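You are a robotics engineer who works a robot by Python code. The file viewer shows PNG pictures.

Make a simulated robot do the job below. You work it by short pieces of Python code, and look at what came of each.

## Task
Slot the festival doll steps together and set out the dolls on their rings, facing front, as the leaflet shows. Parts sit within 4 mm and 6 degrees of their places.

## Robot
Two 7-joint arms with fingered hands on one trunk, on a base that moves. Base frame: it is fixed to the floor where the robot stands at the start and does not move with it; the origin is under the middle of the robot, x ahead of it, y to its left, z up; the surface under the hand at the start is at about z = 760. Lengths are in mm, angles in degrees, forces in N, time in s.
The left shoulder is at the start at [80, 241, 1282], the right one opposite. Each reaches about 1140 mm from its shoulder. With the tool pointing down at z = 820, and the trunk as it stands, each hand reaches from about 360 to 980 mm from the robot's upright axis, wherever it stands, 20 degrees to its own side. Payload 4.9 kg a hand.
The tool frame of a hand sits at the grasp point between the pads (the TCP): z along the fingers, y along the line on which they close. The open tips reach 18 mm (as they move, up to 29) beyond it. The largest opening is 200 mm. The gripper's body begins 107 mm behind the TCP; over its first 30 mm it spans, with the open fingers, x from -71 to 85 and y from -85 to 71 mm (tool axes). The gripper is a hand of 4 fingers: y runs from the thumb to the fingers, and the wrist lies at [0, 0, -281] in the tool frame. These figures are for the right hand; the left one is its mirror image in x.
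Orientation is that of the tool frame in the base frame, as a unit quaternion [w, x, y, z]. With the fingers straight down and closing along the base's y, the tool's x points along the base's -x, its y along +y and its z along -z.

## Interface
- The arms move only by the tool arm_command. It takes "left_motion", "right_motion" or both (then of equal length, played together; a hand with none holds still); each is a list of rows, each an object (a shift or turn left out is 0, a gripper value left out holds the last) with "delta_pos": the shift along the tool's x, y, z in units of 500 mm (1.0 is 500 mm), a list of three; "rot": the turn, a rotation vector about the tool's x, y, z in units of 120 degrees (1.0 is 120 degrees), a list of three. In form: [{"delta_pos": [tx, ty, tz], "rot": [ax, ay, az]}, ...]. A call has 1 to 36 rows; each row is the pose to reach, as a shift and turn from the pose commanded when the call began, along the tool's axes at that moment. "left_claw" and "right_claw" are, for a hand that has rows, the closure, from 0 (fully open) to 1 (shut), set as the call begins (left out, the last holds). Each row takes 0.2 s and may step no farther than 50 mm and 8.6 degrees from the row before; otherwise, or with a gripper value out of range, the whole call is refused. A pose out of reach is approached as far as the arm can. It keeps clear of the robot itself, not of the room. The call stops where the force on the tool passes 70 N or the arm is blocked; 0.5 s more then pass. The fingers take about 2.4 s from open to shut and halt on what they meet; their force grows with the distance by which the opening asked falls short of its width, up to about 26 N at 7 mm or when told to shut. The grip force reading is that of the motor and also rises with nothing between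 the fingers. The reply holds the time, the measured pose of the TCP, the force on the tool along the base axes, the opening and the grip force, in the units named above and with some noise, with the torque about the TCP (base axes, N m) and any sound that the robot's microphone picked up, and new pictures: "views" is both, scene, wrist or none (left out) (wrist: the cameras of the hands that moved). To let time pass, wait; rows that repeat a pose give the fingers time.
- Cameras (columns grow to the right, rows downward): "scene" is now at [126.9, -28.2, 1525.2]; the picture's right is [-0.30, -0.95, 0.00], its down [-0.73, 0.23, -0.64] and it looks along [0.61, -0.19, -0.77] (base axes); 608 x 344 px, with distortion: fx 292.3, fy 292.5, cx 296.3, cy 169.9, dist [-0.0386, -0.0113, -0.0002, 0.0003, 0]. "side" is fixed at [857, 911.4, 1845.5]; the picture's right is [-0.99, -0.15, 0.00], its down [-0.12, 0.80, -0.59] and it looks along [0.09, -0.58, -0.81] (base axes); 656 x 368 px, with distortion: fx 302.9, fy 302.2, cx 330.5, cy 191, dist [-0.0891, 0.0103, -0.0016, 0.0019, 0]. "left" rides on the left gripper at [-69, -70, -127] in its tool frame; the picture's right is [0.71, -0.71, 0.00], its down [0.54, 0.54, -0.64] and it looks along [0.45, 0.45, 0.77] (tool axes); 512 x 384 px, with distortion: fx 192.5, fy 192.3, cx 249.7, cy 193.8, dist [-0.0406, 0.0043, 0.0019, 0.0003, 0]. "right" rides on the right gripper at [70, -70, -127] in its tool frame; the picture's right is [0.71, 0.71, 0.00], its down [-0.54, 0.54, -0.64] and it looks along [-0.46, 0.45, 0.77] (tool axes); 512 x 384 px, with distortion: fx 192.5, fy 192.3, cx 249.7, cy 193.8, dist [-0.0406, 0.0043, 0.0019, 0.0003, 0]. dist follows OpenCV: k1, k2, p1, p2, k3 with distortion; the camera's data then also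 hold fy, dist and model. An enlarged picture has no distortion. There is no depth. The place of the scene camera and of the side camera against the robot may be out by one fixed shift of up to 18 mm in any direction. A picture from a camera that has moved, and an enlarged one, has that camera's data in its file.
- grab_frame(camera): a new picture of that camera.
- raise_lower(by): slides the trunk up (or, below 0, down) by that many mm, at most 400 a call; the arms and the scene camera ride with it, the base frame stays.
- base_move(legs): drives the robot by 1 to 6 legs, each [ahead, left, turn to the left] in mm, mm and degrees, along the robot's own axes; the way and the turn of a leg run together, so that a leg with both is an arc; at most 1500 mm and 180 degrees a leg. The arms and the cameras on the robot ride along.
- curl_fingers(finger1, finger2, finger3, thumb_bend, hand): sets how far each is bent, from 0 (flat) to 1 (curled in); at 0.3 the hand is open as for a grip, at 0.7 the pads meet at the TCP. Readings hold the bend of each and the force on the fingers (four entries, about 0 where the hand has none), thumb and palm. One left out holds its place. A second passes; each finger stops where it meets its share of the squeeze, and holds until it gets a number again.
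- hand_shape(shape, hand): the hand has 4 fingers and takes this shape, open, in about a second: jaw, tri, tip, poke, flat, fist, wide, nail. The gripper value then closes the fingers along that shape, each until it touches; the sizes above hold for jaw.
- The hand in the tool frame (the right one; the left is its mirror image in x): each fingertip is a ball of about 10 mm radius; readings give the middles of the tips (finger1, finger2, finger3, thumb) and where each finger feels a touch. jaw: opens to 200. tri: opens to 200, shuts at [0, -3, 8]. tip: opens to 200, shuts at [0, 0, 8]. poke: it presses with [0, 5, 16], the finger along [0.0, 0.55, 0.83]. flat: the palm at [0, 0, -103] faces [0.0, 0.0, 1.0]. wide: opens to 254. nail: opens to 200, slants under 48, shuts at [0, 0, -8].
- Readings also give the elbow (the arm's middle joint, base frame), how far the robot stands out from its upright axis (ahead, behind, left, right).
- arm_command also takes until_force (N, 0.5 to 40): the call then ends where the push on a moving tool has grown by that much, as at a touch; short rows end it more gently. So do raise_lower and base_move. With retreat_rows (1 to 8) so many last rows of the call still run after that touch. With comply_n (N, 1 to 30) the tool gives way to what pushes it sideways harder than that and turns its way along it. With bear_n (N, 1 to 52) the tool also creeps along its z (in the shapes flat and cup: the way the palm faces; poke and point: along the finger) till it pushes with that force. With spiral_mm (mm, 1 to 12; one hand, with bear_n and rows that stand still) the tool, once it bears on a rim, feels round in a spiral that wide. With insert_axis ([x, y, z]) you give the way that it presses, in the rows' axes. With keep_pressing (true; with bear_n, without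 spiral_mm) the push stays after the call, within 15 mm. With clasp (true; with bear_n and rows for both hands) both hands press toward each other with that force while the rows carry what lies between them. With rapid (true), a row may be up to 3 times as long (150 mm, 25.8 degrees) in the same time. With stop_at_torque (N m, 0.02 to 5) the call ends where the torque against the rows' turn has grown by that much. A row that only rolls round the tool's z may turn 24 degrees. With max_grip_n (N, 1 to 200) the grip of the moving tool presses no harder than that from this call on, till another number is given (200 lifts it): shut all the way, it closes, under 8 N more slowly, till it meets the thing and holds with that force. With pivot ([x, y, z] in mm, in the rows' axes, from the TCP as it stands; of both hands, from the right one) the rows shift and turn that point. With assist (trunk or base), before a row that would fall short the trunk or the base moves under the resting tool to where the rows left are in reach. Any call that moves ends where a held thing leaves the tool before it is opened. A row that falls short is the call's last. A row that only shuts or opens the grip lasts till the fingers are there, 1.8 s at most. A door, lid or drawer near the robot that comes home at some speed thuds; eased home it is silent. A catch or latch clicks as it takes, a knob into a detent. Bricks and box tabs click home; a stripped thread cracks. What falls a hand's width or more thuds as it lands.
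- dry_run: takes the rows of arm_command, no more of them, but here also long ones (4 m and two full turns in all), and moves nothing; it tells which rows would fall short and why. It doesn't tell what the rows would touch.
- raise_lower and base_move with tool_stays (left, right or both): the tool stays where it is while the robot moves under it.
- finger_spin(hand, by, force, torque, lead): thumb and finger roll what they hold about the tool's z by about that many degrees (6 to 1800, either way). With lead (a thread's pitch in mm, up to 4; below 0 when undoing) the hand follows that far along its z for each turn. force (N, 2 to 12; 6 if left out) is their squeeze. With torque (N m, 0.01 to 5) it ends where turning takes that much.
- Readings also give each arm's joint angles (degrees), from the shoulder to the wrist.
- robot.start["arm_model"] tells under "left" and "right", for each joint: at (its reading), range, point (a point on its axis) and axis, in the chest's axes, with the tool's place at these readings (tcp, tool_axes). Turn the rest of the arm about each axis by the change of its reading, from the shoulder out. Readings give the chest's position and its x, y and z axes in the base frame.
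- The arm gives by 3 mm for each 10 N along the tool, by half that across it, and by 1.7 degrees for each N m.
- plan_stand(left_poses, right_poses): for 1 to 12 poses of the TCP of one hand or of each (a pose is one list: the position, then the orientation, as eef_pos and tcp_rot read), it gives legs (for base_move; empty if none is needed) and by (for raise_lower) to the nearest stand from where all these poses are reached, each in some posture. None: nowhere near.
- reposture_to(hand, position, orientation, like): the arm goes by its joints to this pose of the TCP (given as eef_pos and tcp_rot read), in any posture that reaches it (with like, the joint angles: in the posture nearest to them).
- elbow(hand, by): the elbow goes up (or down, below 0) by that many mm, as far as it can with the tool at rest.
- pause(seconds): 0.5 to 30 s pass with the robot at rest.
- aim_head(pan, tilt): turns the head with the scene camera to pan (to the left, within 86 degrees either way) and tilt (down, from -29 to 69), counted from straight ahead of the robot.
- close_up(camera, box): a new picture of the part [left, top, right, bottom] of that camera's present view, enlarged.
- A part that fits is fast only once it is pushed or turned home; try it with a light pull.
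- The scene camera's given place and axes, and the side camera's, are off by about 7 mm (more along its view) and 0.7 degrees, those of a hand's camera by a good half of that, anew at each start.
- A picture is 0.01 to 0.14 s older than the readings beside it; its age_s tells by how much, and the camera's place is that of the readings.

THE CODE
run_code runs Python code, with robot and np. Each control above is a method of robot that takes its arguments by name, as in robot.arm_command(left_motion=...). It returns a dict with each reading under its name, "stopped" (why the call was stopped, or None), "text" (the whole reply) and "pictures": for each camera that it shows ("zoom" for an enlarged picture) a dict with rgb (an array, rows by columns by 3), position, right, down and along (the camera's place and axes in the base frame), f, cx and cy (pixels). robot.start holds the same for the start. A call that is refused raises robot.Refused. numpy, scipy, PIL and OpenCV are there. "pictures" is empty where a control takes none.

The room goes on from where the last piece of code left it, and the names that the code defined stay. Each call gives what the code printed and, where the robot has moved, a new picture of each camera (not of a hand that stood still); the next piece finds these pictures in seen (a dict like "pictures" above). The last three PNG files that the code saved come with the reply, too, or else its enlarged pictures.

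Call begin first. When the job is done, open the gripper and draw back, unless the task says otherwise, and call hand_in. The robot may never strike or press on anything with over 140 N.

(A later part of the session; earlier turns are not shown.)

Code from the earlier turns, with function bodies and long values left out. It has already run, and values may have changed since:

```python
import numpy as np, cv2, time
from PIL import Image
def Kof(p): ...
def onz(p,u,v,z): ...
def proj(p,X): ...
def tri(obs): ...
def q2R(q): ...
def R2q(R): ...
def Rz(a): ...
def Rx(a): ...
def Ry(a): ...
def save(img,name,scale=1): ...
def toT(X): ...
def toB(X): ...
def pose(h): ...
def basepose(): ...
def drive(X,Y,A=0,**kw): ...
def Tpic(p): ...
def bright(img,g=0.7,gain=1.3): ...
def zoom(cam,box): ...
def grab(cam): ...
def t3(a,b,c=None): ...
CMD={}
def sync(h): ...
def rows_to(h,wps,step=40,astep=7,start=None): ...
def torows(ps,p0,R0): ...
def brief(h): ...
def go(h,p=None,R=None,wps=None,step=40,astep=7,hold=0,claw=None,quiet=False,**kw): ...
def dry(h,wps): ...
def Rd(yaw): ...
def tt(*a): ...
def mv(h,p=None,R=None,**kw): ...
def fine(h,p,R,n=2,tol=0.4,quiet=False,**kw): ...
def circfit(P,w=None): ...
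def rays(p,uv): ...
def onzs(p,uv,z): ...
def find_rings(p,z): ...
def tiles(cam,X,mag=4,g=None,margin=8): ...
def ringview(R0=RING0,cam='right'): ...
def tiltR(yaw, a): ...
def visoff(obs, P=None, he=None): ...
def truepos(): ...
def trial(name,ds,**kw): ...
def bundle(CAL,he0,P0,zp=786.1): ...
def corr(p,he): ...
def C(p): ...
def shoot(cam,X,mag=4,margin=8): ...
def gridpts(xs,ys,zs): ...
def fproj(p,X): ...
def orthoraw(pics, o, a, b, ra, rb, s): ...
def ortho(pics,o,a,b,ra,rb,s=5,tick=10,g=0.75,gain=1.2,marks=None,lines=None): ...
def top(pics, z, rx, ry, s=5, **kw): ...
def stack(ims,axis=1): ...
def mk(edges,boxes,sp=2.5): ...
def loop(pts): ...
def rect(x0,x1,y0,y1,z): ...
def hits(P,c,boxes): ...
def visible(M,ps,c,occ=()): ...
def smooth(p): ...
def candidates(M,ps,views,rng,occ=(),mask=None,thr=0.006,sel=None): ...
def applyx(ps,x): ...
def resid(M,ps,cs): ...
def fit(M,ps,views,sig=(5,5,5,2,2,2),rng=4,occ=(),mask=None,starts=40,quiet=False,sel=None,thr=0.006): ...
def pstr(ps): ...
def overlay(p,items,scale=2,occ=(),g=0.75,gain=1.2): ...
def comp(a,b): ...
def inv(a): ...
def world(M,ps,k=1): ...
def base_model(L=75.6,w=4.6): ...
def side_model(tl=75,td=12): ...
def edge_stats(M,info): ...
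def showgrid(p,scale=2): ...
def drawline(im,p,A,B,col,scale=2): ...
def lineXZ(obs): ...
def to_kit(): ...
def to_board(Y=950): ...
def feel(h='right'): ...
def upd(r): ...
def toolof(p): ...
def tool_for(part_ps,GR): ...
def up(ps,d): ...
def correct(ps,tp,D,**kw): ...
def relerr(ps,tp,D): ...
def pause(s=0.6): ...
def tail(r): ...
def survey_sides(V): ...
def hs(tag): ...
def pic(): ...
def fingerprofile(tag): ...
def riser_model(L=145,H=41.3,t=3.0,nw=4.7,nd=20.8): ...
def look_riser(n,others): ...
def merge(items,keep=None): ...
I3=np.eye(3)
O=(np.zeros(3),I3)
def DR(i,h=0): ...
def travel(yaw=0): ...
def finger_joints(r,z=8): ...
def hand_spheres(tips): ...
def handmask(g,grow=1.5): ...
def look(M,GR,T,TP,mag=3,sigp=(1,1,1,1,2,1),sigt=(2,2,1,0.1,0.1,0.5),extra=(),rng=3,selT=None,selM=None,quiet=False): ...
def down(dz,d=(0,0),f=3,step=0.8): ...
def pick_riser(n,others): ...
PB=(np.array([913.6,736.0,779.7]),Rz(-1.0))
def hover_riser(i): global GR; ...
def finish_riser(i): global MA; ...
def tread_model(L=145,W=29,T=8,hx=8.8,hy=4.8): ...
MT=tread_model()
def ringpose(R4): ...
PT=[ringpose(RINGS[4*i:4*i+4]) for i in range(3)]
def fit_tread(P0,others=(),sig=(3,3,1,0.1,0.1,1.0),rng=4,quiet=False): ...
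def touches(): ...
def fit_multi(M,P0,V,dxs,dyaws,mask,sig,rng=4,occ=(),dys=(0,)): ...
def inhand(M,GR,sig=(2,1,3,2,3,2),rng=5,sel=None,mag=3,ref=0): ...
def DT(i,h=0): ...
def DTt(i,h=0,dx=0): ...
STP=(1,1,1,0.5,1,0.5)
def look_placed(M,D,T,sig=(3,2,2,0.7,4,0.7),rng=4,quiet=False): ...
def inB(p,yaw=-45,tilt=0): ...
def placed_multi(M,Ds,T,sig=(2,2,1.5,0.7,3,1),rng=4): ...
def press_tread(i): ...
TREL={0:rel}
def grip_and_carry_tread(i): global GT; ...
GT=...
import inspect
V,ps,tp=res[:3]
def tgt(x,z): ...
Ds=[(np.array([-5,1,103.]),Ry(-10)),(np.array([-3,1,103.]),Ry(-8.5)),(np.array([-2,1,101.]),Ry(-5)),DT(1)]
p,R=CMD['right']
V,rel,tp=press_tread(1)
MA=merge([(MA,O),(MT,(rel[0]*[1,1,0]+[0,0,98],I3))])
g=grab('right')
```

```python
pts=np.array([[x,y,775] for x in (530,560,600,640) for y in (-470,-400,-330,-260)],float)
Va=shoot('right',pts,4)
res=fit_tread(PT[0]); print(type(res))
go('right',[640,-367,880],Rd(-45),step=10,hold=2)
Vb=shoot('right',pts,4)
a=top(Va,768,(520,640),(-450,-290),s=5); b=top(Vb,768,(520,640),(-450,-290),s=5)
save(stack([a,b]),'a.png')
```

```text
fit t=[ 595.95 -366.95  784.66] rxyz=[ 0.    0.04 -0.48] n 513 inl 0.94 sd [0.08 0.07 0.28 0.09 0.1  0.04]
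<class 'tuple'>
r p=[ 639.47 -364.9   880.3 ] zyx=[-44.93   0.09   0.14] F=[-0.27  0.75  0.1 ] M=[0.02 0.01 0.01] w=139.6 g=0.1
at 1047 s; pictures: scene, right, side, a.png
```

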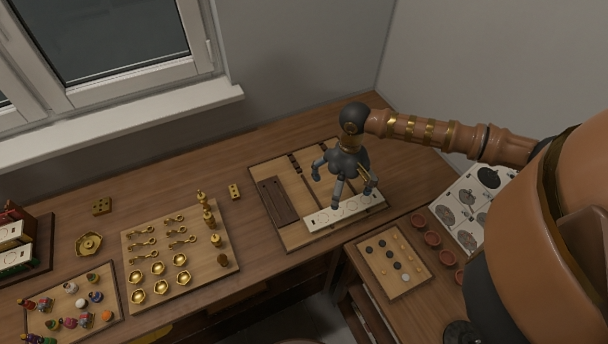

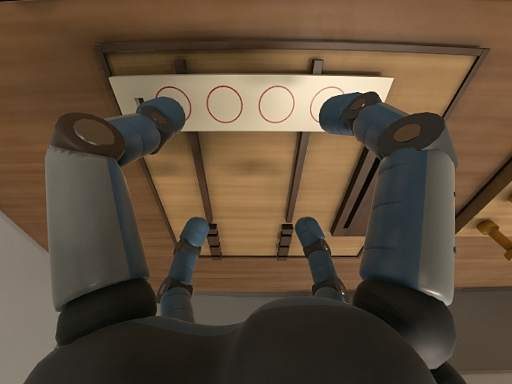

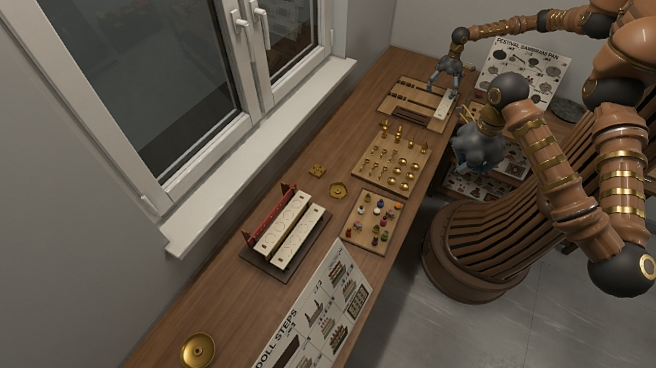

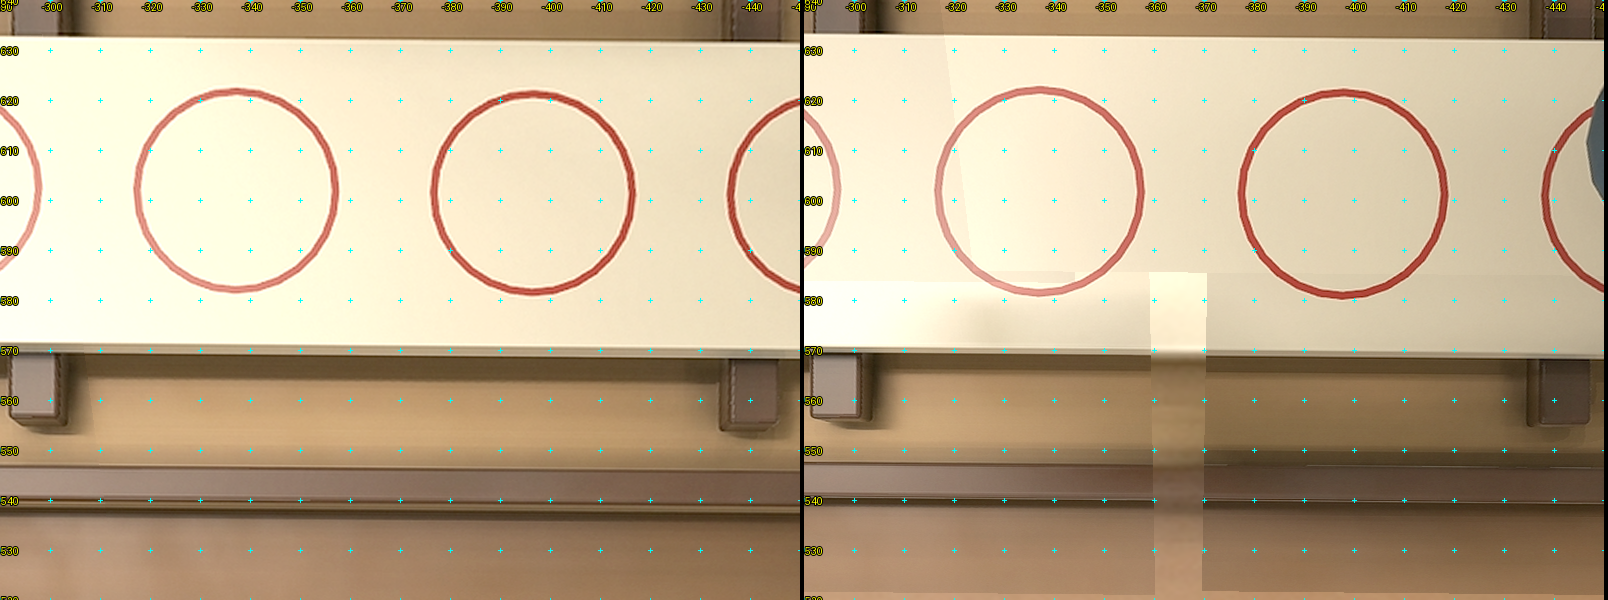

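```python
Pt=res[0] if isinstance(res[0],tuple) else res
print([type(x) for x in res])
fine('right',np.array([596.5,-367,835]),Rd(-45.45),n=2,step=8,claw=0.5,hold=3)
V,ps,G=inhand(MT,inv((np.array([0.5,0,49.]),Rd(-45))),sig=(2,2,2,0.5,0.5,1),rng=4,ref=-45)
print(pstr(ps), pstr(inv(G)))
save(overlay(V[0],[(MT,ps)],2),'a.png')
```

```text
[<class 'list'>, <class 'tuple'>, <class 'tuple'>]
Traceback (most recent call last):
  File "code103", line 3, in <module>
    fine('right',np.array([596.5,-367,835]),Rd(-45.45),n=2,step=8,claw=0.5,hold=3)
    ~~~~^^^^^^^^^^^^^^^^^^^^^^^^^^^^^^^^^^^^^^^^^^^^^^^^^^^^^^^^^^^^^^^^^^^^^^^^^^
TypeError: mv() got multiple values for keyword argument 'hold'
at 1047 s; pictures: none, as the robot has not moved
```

```python
go('right',[600,-367,850],Rd(-45.45),step=8,claw=0.5,hold=3)
fine('right',np.array([596.5,-367,825]),Rd(-45.45),n=2,step=8)
V,ps,G=inhand(MT,inv((np.array([0.5,0,39.]),Rd(-45))),sig=(2,2,2,0.5,0.5,1),rng=4,ref=-45)
print(pstr(ps), pstr(inv(G)))
save(overlay(V[0],[(MT,ps)],2),'a.png')
```

```text
r p=[ 596.82 -367.01  849.6 ] zyx=[-45.41   0.03  -0.11] F=[ 0.43 -0.59  0.  ] M=[0.02 0.02 0.  ] w=100.1 g=0.0
r p=[ 599.56 -366.65  825.8 ] zyx=[-45.41   0.25  -0.06] F=[ 0.3   0.64 -0.1 ] M=[0.02 0.01 0.  ] w=100.2 g=0.0
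fit t=[ 595.88 -366.82  785.69] rxyz=[-0.    0.6  -0.39] n 308 inl 1.00 sd [0.15 0.09 0.28 0.23 0.25 0.16]
in hand t=[ -2.15   0.12 -39.62] rxyz=[0.09 0.37 0.01]
t=[ 595.88 -366.82  785.69] rxyz=[-0.    0.6  -0.39] t=[ 1.89 -0.06 39.63] rxyz=[ 68.75 165.95   0.09]
at 1053 s; pictures: scene, right, side, a.png
```

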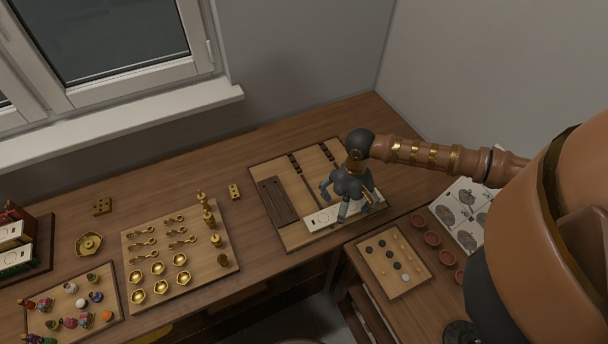

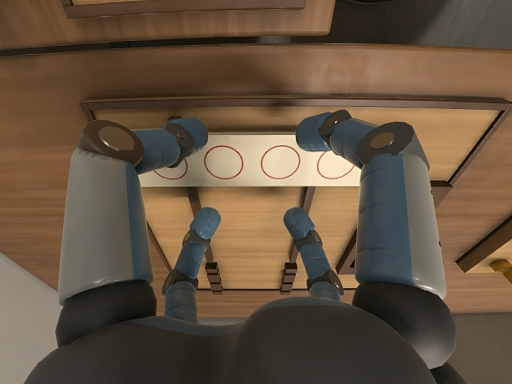

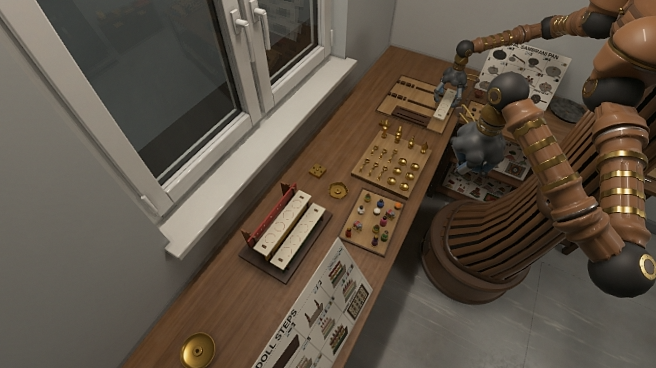

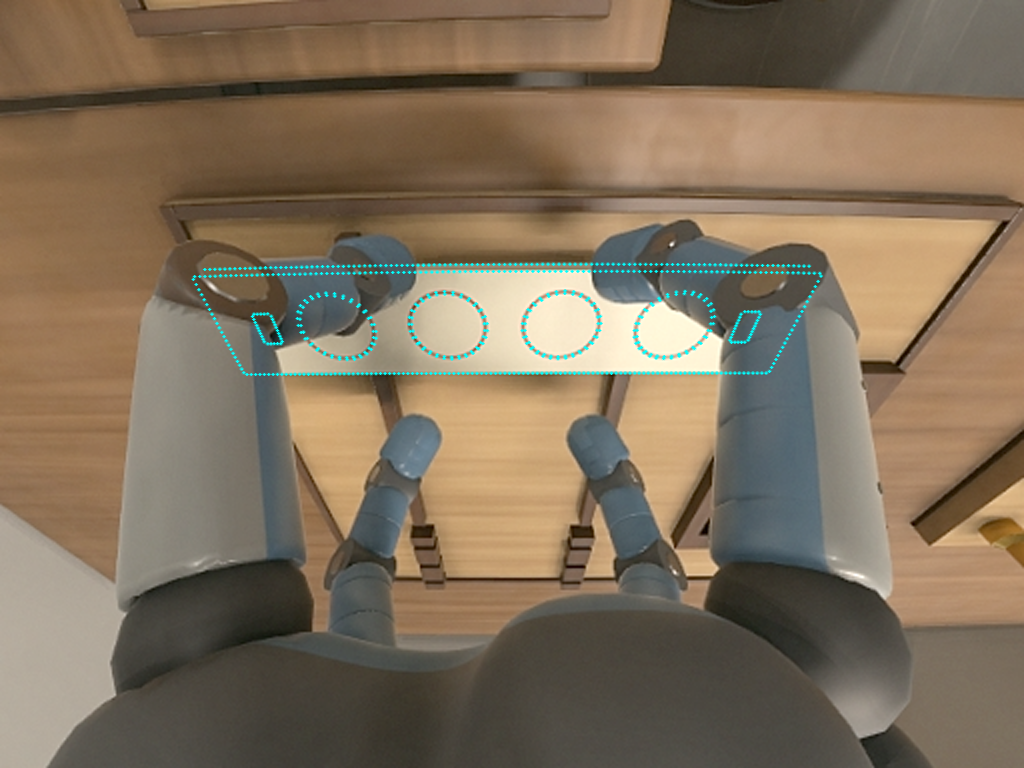

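```python
p,R=CMD['right']
go('right',p+[-2,0,-17],R,step=3,hold=1)
V,ps,G=inhand(MT,inv((np.array([0,0,22.6]),Rd(-45))),sig=(2,2,2,0.5,0.5,1),rng=4,ref=-45)
t=inv(G)[0]; print(t)
r=down(t[2]-4.3,d=(-t[0]+0.3,-t[1]),f=4,step=1.2); feel()
V,ps,G=inhand(MT,inv((np.array([0,0,4.3]),Rd(-45))),sig=(2,2,2,0.5,0.5,1),rng=4,ref=-45)
print(inv(G)[0], ps[0])
save(overlay(V[0],[(MT,ps)],2),'a.png')
```

```text
r p=[ 597.07 -369.15  807.2 ] zyx=[-45.41   0.25  -0.06] F=[0.86 0.85 0.6 ] M=[-0.02 -0.03  0.02] w=100.2 g=0.0
fit t=[ 596.12 -368.19  785.76] rxyz=[-0.01  0.65 -0.42] n 313 inl 1.00 sd [0.14 0.09 0.22 0.19 0.21 0.16]
in hand t=[ -0.83   1.59 -21.26] rxyz=[0.07 0.42 0.  ]
[ 0.67 -1.57 21.27]
r p=[ 597.32 -364.59  791.4 ] zyx=[-45.41   0.25  -0.06] F=[-0.22  0.03 -0.3 ] M=[-0.02 -0.03  0.01] w=100.2 g=0.1
r p=[ 597.32 -364.59  791.4 ] zyx=[-45.41   0.25  -0.06] F=[-0.22  0.03 -0.3 ] M=[-0.02 -0.03  0.01] w=100.2 g=0.1 tips [[58.3, -0.2, 8.0], [-0.1, 59.9, 7.5], [-59.2, 0.1, 8.0], [0.2, -59.5, 8.3]] ff [0.1, 0.1, 0.1, 0.0, 0.0, 0.0] touch None
fit t=[ 596.7  -367.11  786.48] rxyz=[-0.03  0.63 -0.44] n 298 inl 0.99 sd [0.14 0.09 0.19 0.19 0.19 0.17]
in hand t=[-0.16 -1.76 -4.93] rxyz=[ 0.05  0.4  -0.01]
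[0.12 1.76 4.93] [ 596.7  -367.11  786.48]
at 1059 s; pictures: scene, right, side, a.png
```

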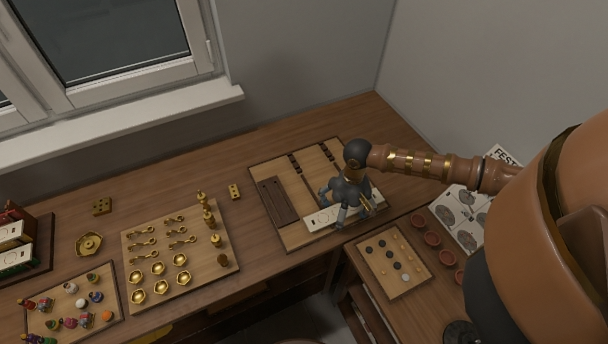

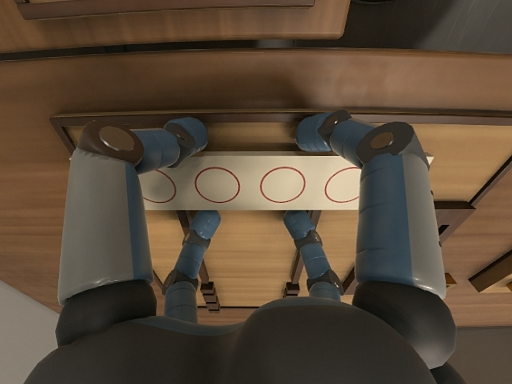

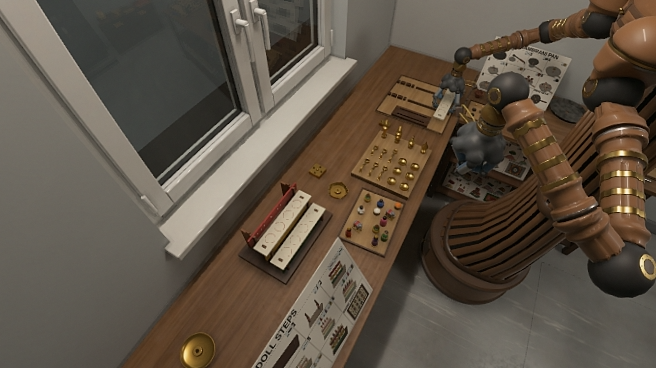

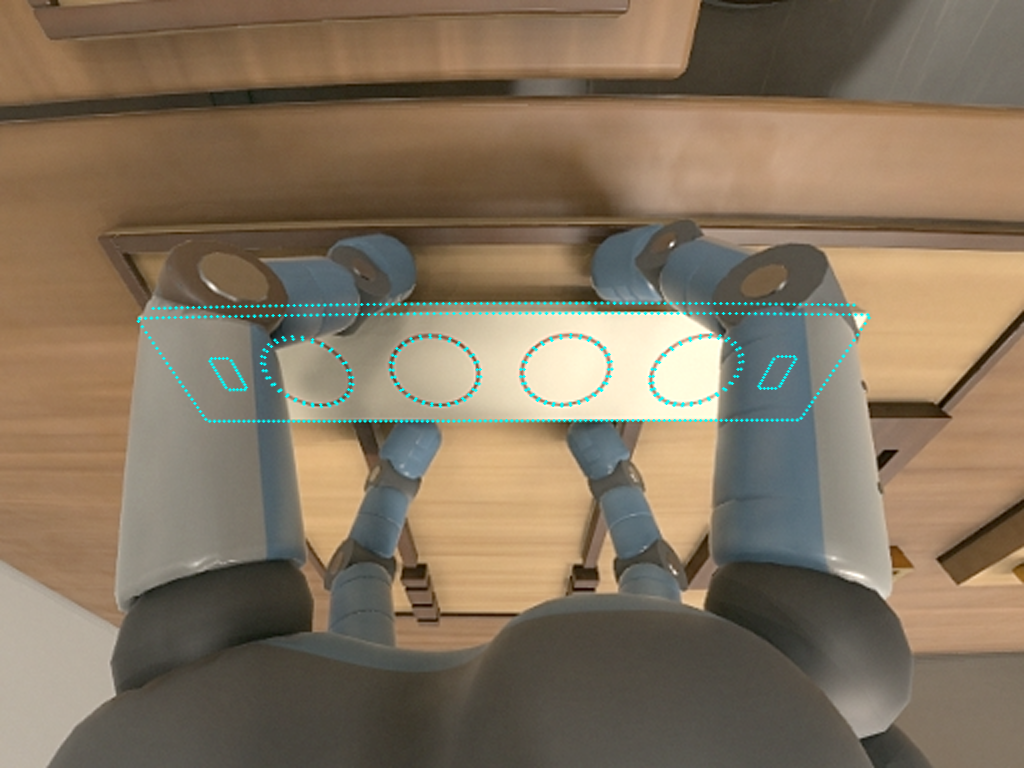

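```python
r=down(0.9,d=(0,-1.5),f=4,step=0.6)
grip_and_carry_tread(2)
res=look(MT,GT,MA,PB,sigp=STP); V,ps,tp=res[:3]; print(relerr(ps,tp,DT(2,70)))
save(overlay(V[0],[(MT,ps),(MA,tp)],2),'a.png')
```

```text
r p=[ 596.54 -368.28  789.4 ] zyx=[-45.41   0.25  -0.06] F=[-0.12 -0.26  0.  ] M=[ 0.02  0.02 -0.02] w=100.1 g=0.1
r p=[ 596.54 -368.28  789.1 ] zyx=[-45.41   0.25  -0.06] F=[-0.22  0.03 -0.3 ] M=[0.01 0.   0.02] w=82.3 g=11.9
r p=[ 596.44 -368.32  789.1 ] zyx=[-45.41   0.25  -0.06] F=[ 0.33 -0.62  0.4 ] M=[0.01 0.01 0.01] w=81.7 g=12.0 tips [[47.4, -3.2, 7.6], [-3.9, 47.5, 6.6], [-48.8, 2.7, 7.1], [-0.4, -49.1, 7.1]] ff [11.6, 11.6, 12.8, 0.1, 12.7, 0.0] touch [[41.9, 1.3, 6.8], [1.1, 42.4, 8.0], [-43.5, -2.1, 6.5], [-4.9, -45.2, 7.5]]
r p=[ 597.11 -368.39  803.6 ] zyx=[-45.41   0.25  -0.06] F=[ 0.85  0.31 -0.3 ] M=[-0.01 -0.   -0.01] w=81.6 g=11.7
fit t=[ 596.37 -366.11  800.54] rxyz=[-0.32  0.85 -0.3 ] n 255 inl 0.95 sd [0.15 0.09 0.21 0.19 0.23 0.14]
in hand t=[ 0.39  3.29 -3.14] rxyz=[-0.3   0.66  0.11]
r p=[ 595.64 -367.86  842.1 ] zyx=[-45.5    0.16  -0.2 ] F=[-0.67 -0.78 -0.8 ] M=[-0.02  0.    0.01] w=81.6 g=12.2
r p=[ 596.47 -368.1   965.2 ] zyx=[-45.41   0.16  -0.2 ] F=[ 0.09 -0.82 -0.6 ] M=[-0.   -0.02 -0.02] w=81.6 g=12.1
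fit t=[ 596.36 -364.34  960.6 ] rxyz=[-0.54  0.7  -0.46] n 254 inl 0.97 sd [0.15 0.08 0.2  0.13 0.22 0.11]
in hand t=[ 0.49  3.34 -3.31] rxyz=[-0.5   0.48 -0.02]
r p=[ 717.86 -282.94 1128.9 ] zyx=[-45.35  -0.14   0.09] F=[-0.27  0.75 -0.4 ] M=[ 0.04 -0.02 -0.01] w=81.6 g=12.0
base [126.98 459.55   0.  ] None
base [145.92 931.16  -0.2 ] None
r p=[969.66 733.05 996.6 ] zyx=[-45.76  -0.44   0.37] F=[ 0.37  0.45 -1.4 ] M=[ 0.   -0.01  0.02] w=81.6 g=12.3
r p=[969.85 733.12 996.6 ] zyx=[-45.76  -0.44   0.37] F=[ 0.13 -1.23 -0.5 ] M=[-0.01  0.01  0.02] w=82.8 g=5.3
r p=[969.85 733.12 996.6 ] zyx=[-45.76  -0.44   0.37] F=[ 0.37  0.45 -0.4 ] M=[-0.01  0.01  0.  ] w=82.8 g=4.6 tips [[47.6, -3.5, 7.9], [-3.4, 49.9, 7.7], [-49.7, 3.4, 7.0], [-0.1, -50.5, 7.3]] ff [6.0, 5.8, 6.1, 0.0, 5.8, 0.0] touch [[42.3, 3.3, 8.3], [2.4, 44.0, 6.9], [-44.4, -1.3, 6.8], [-4.5, -45.3, 6.5]]
fit t=[969.55 736.8  992.63] rxyz=[-0.22  0.32 -0.64] n 261 inl 0.99 sd [0.15 0.08 0.19 0.13 0.21 0.12]
in hand t=[ 0.39  3.41 -3.69] rxyz=[-0.63  0.77  0.05]
fit t=[969.58 736.74 992.59] rxyz=[-0.23  0.36 -0.63] n 201 inl 0.99 sd [0.17 0.1  0.21 0.14 0.25 0.12]
fit t=[914.14 735.13 779.25] rxyz=[-0.04 -0.05 -1.  ] n 1626 inl 0.88 sd [0.05 0.04 0.07 0.04 0.04 0.01]
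(array([-5.42,  2.46,  0.3 ]), array([-0.2 ,  0.4 ,  0.37]))
at 1089 s; pictures: scene, right, left, side, a.png
```

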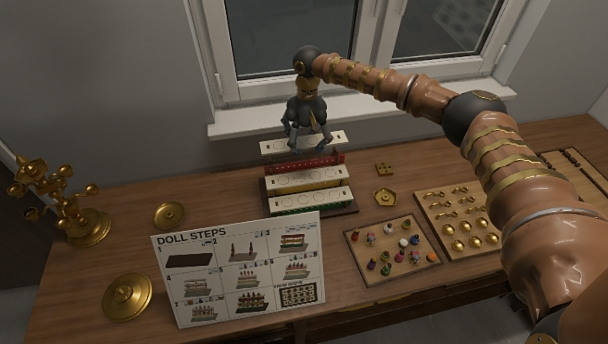

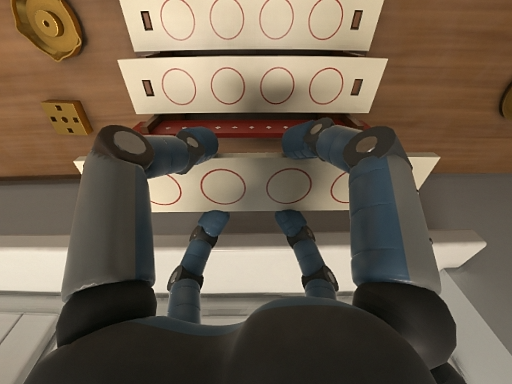

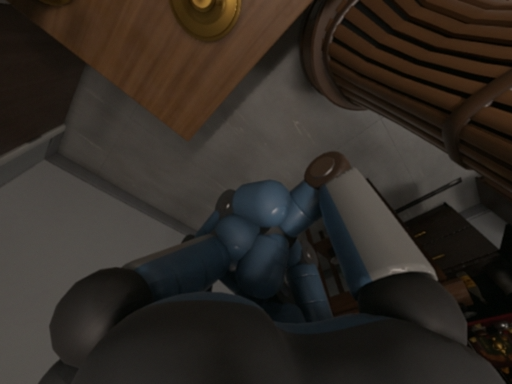

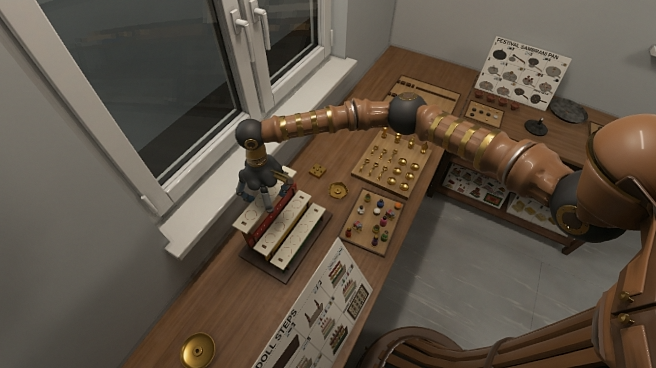

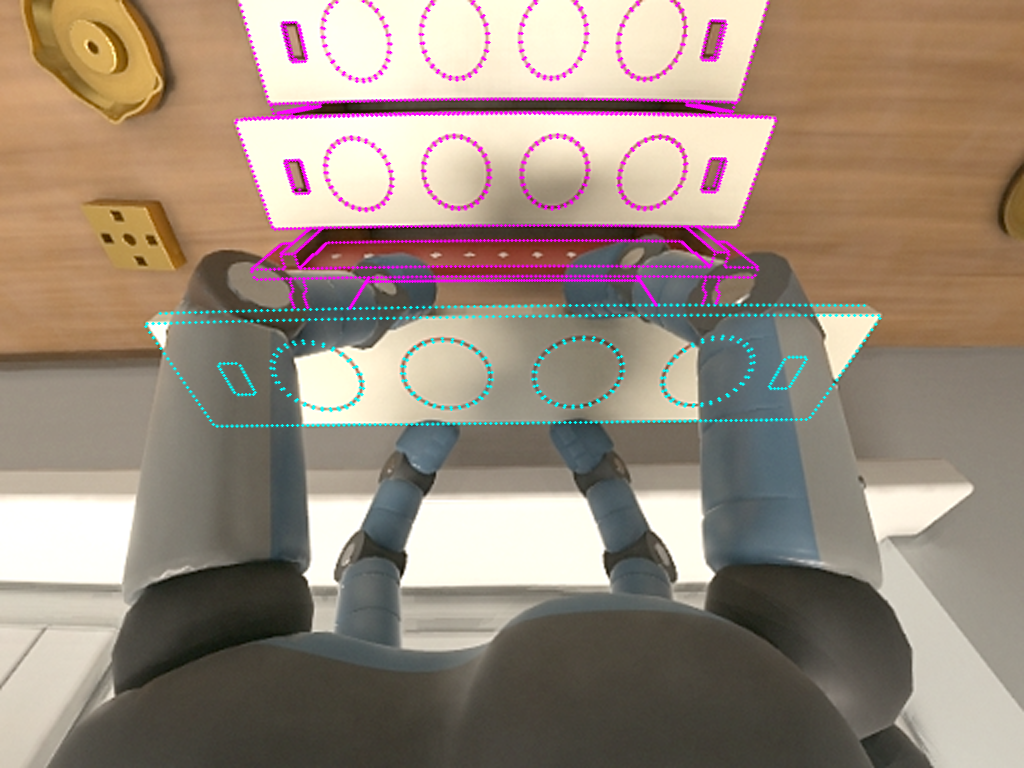

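```python
def D2(h): return (np.array([61.6,0.2,143+h]),I3)
correct(ps,tp,D2(30),step=5)
res=look(MT,GT,MA,PB,sigp=STP); V,ps,tp=res[:3]; print(relerr(ps,tp,D2(30)))
correct(ps,tp,D2(12),step=2.5)
res=look(MT,GT,MA,PB,sigp=STP); V,ps,tp=res[:3]; print(relerr(ps,tp,D2(12)))
save(overlay(V[0],[(MT,ps),(MA,tp)],2),'a.png')
```

```text
fit t=[975.63 735.04 951.6 ] rxyz=[ 0.32  0.05 -1.  ] n 239 inl 0.97 sd [0.15 0.09 0.2  0.19 0.21 0.17]
fit t=[914.36 737.62 779.4 ] rxyz=[ 0.03 -0.06 -0.95] n 1334 inl 0.87 sd [0.07 0.04 0.06 0.04 0.05 0.01]
(array([-0.12, -1.67, -0.86]), array([ 0.29,  0.11, -0.05]))
fit t=[975.02 736.4  935.91] rxyz=[ 0.29  0.2  -1.06] n 239 inl 0.98 sd [0.15 0.09 0.2  0.19 0.21 0.17]
fit t=[912.55 736.69 779.32] rxyz=[-0.01  0.03 -0.99] n 1209 inl 0.87 sd [0.07 0.04 0.06 0.04 0.05 0.01]
(array([0.78, 0.57, 1.62]), array([ 0.29,  0.17, -0.07]))
at 1093 s; pictures: scene, right, side, a.png
```

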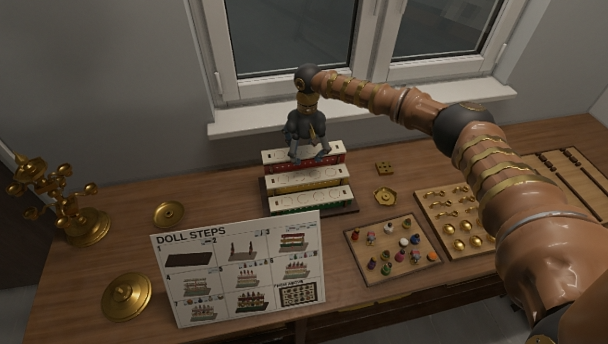

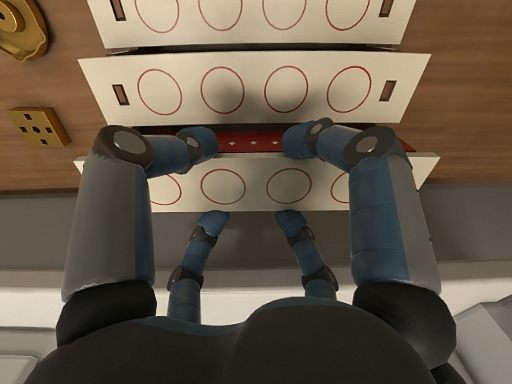

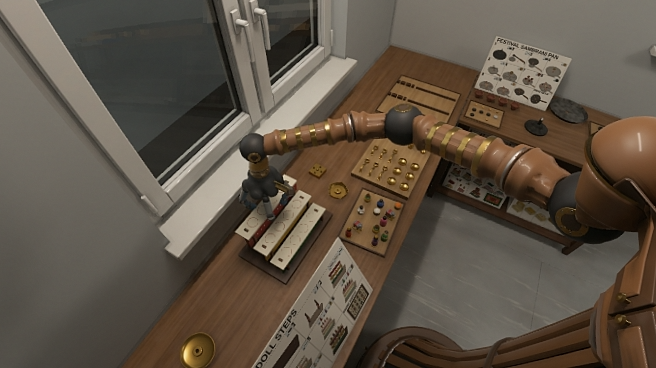

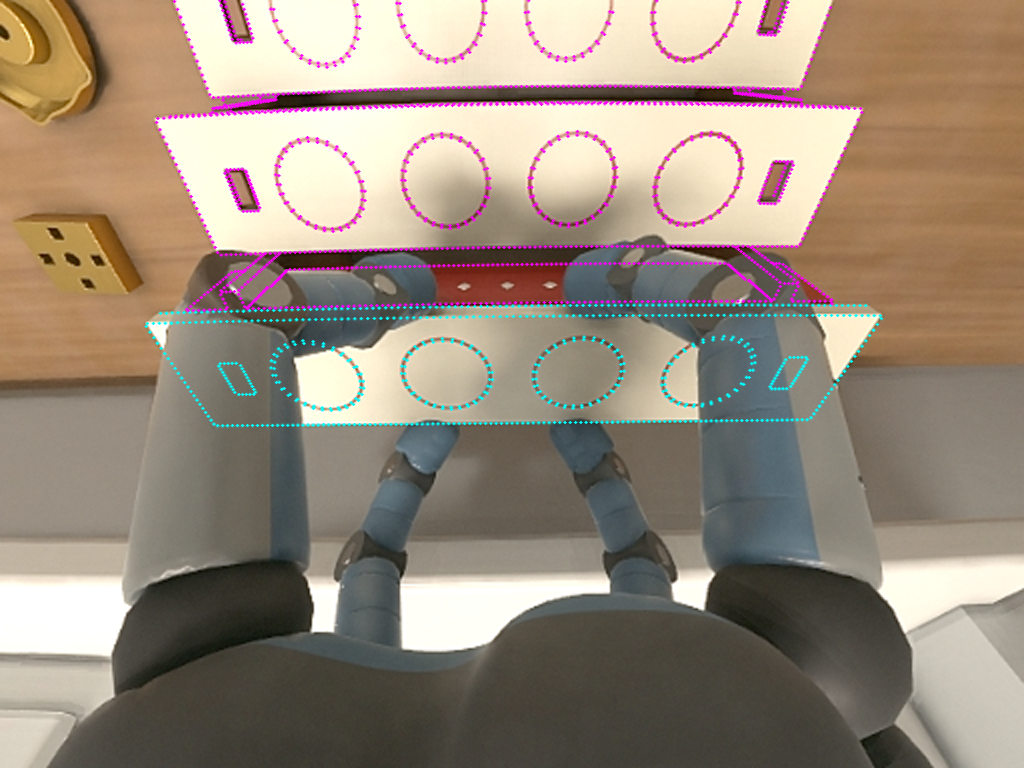

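```python
e=relerr(ps,tp,D2(0))[0]
r=down(5,d=(-e[0],-e[1]),f=4,step=0.7)
res=look(MT,GT,MA,PB,sigp=STP); V,ps,tp=res[:3]; e=relerr(ps,tp,D2(0))[0]; print(relerr(ps,tp,D2(0)))
r=down(e[2]+1.5,d=(-0.7*e[0],-0.7*e[1]),f=4,step=0.6)
res=look(MT,GT,MA,PB,sigp=STP); V,ps,tp=res[:3]; e=relerr(ps,tp,D2(0))[0]; print(relerr(ps,tp,D2(0)))
save(overlay(V[0],[(MT,ps),(MA,tp)],2),'a.png')
```

```text
r p=[973.82 732.44 934.  ] zyx=[-46.17  -0.75   0.18] F=[ 0.29 -0.21 -0.7 ] M=[ 0.01 -0.01  0.01] w=82.8 g=5.0
fit t=[974.28 735.4  930.52] rxyz=[-0.26  0.15 -0.97] n 239 inl 0.97 sd [0.15 0.09 0.19 0.19 0.22 0.16]
fit t=[914.25 735.45 779.79] rxyz=[ 0.01 -0.09 -0.91] n 1158 inl 0.88 sd [0.07 0.04 0.06 0.04 0.05 0.01]
(array([-1.33,  0.73,  7.62]), array([-0.27,  0.24, -0.07]))
STOPPED: stopped in row 17 (right hand): the force on the tool changed by as much as was asked; the commanded pose now lies on the row's line, as far along as the tool got
r p=[975.99 731.74 926.5 ] zyx=[-46.17  -0.75   0.18] F=[-0.3  -0.64  0.4 ] M=[0.02 0.05 0.02] w=82.8 g=5.3
fit t=[975.41 736.51 922.33] rxyz=[-0.13  0.64 -1.05] n 242 inl 0.98 sd [0.15 0.09 0.2  0.18 0.21 0.14]
fit t=[913.65 737.43 778.86] rxyz=[-0.05  0.01 -0.97] n 1120 inl 0.82 sd [0.07 0.05 0.07 0.05 0.05 0.01]
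(array([ 0.16, -0.19,  0.48]), array([-0.09,  0.63, -0.08]))
at 1100 s; pictures: scene, right, side, a.png
```

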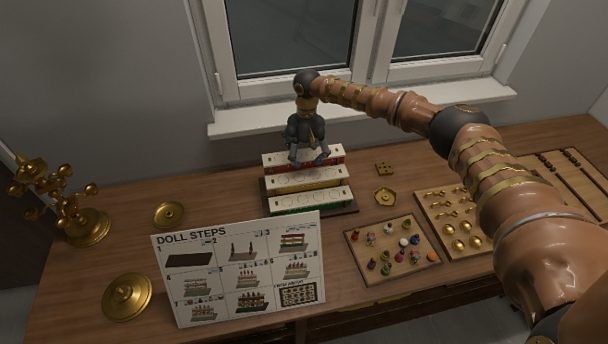

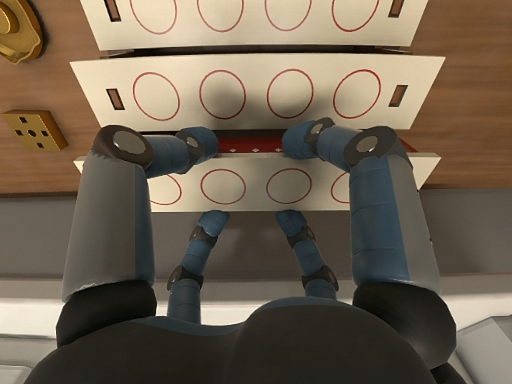

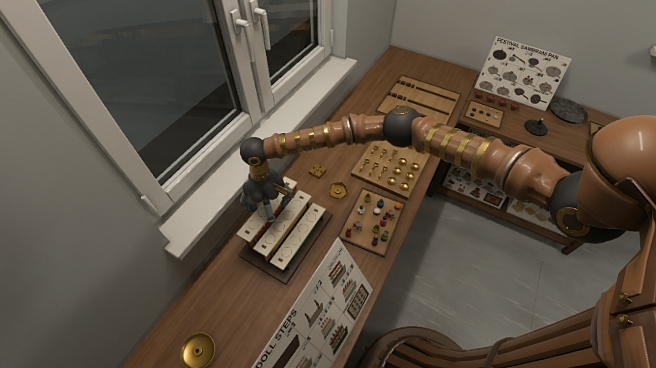

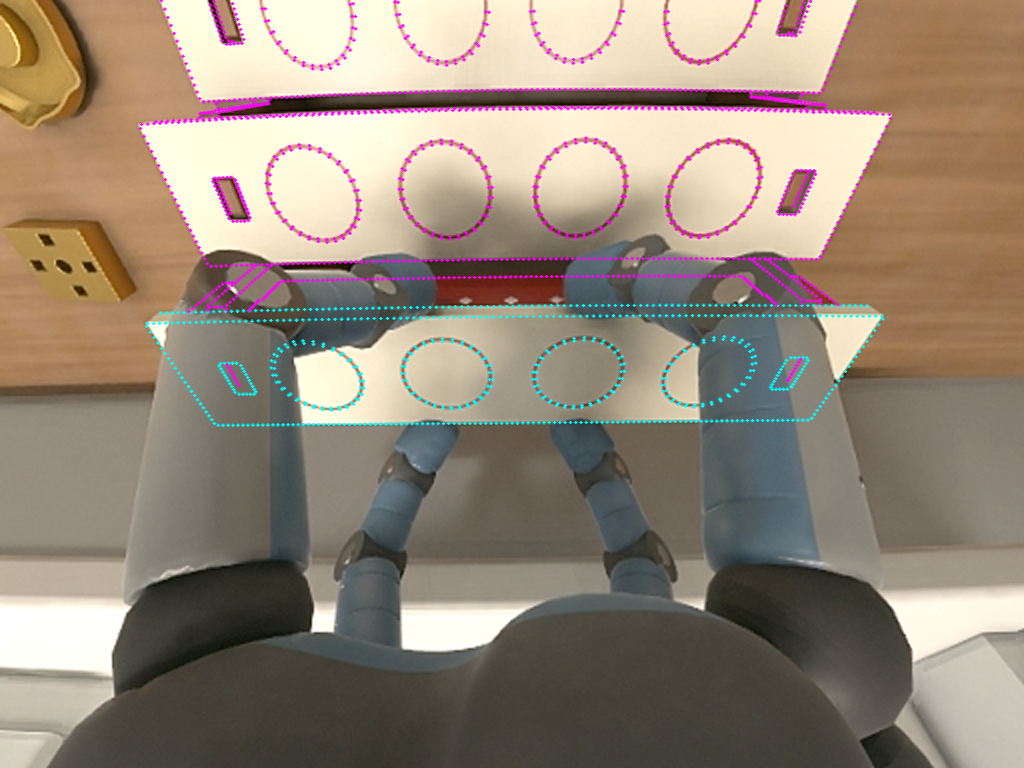

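```python
go('right',claw=0.49,hold=5); pause(0.5); feel()
p,R=CMD['right']
go('right',p+[0,0,20],R,step=2); go('right',p+[0,0,45],R,step=6)
go('right',claw=0.88,hold=10)
V,rel,tp=press_tread(2)
print(pstr(rel))
```

```text
r p=[976.08 731.77 926.3 ] zyx=[-46.23  -0.86   0.15] F=[ 0.16 -0.15 -1.3 ] M=[-0.01 -0.01 -0.03] w=102.9 g=0.0
r p=[976.08 731.77 926.3 ] zyx=[-46.23  -0.86   0.15] F=[ 0.25 -0.97 -0.2 ] M=[-0.02 -0.01 -0.01] w=102.9 g=0.0 tips [[59.9, -1.2, 8.0], [0.0, 59.9, 8.1], [-59.7, 0.5, 8.0], [0.3, -61.2, 8.5]] ff [0.0, 0.0, 0.0, 0.1, 0.1, 0.1] touch None
r p=[974.48 731.51 947.1 ] zyx=[-46.23  -0.86   0.15] F=[-0.69  1.03 -0.9 ] M=[ 0.01 -0.01 -0.02] w=102.9 g=0.0
r p=[974.58 728.88 971.7 ] zyx=[-46.23  -0.86   0.15] F=[-0.18  0.79 -0.4 ] M=[ 0.02 -0.02  0.  ] w=102.9 g=0.0
r p=[974.64 729.01 971.8 ] zyx=[-46.23  -0.86   0.15] F=[-0.26 -0.73  0.5 ] M=[0.01 0.   0.03] w=23.4 g=0.1
STOPPED: stopped in row 18 (right hand): the force on the tool changed by as much as was asked; the commanded pose now lies on the row's line, as far along as the tool got
r p=[971.74 739.02 943.  ] zyx=[-45.66   0.    -0.  ] F=[ 0.38 -0.18  1.  ] M=[ 0.03 -0.02  0.01] w=24.7 g=0.1
[0.2, 0.0, 0.0, 0.1, 0.1, 0.1] []
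fit t=[911.61 735.84 779.07] rxyz=[-0.02  0.11 -1.04] n 1270 inl 0.91 sd [0.07 0.04 0.09 0.04 0.05 0.01]
fit t=[973.82 734.33 922.02] rxyz=[ 0.07  0.67 -1.02] n 523 inl 0.91 sd [0.07 0.07 0.26 0.18 0.28 0.05]
part in board frame t=[ 61.97  -0.44 143.06] rxyz=[0.08 0.56 0.02] inl 0.91
t=[ 61.97  -0.44 143.06] rxyz=[0.08 0.56 0.02]
at 1125 s; pictures: scene, right, side, a.png
```

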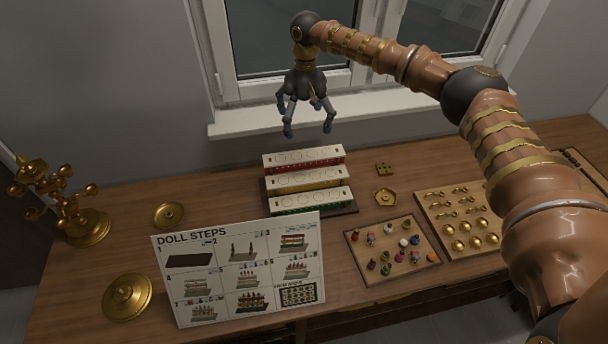

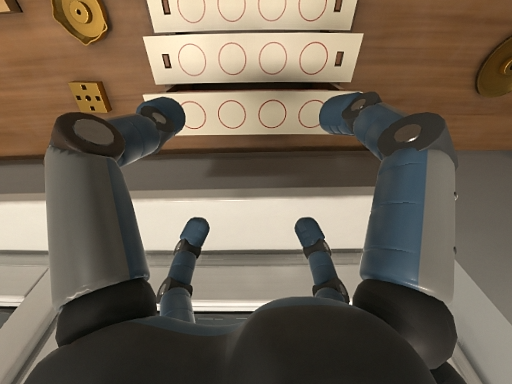

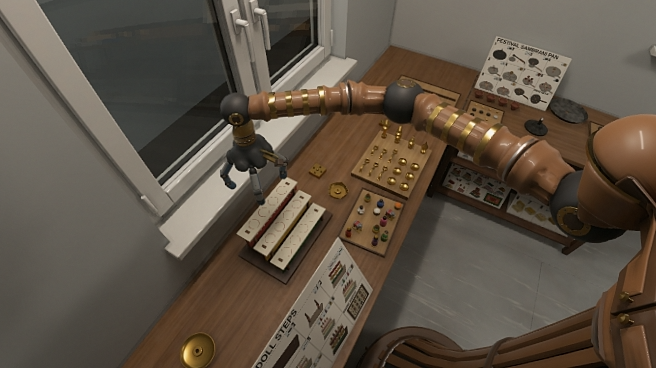

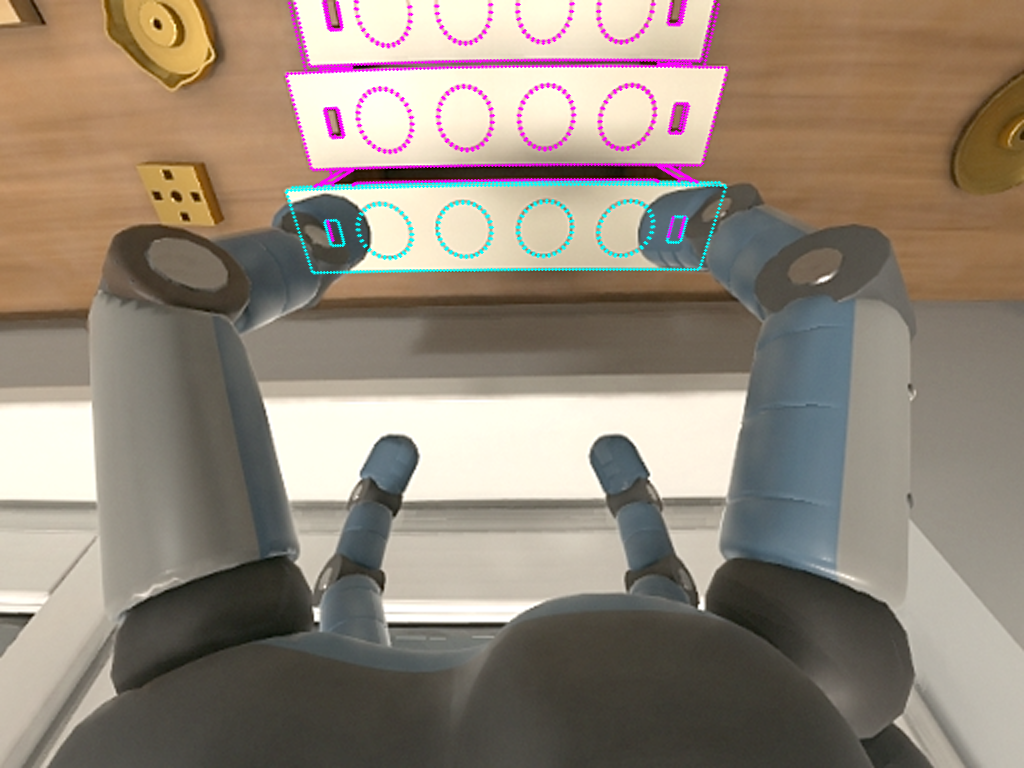

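```python
TREL[2]=rel; MA=merge([(MA,O),(MT,(rel[0]*[1,1,0]+[0,0,143],I3))])
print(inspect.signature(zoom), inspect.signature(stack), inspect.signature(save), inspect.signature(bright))
def zs(box):
    r=robot.close_up(camera='scene',box=box); return r['pictures']['zoom']['rgb']
a=zs([266,272,326,312]); b=zs([220,276,280,320]); c=zs([262,246,322,286]); d=zs([212,252,272,292])
print(a.shape)
def up(x,s): return np.array(Image.fromarray(x).resize((int(x.shape[1]*s),int(x.shape[0]*s)),Image.LANCZOS))
save(stack([up(a,1.6),up(b,1.6)]),'a.png'); save(stack([up(d,1.6),up(c,1.6)]),'b.png')
```

```text
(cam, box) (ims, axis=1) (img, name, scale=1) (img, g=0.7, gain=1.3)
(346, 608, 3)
at 1125 s; pictures: a.png, b.png
```

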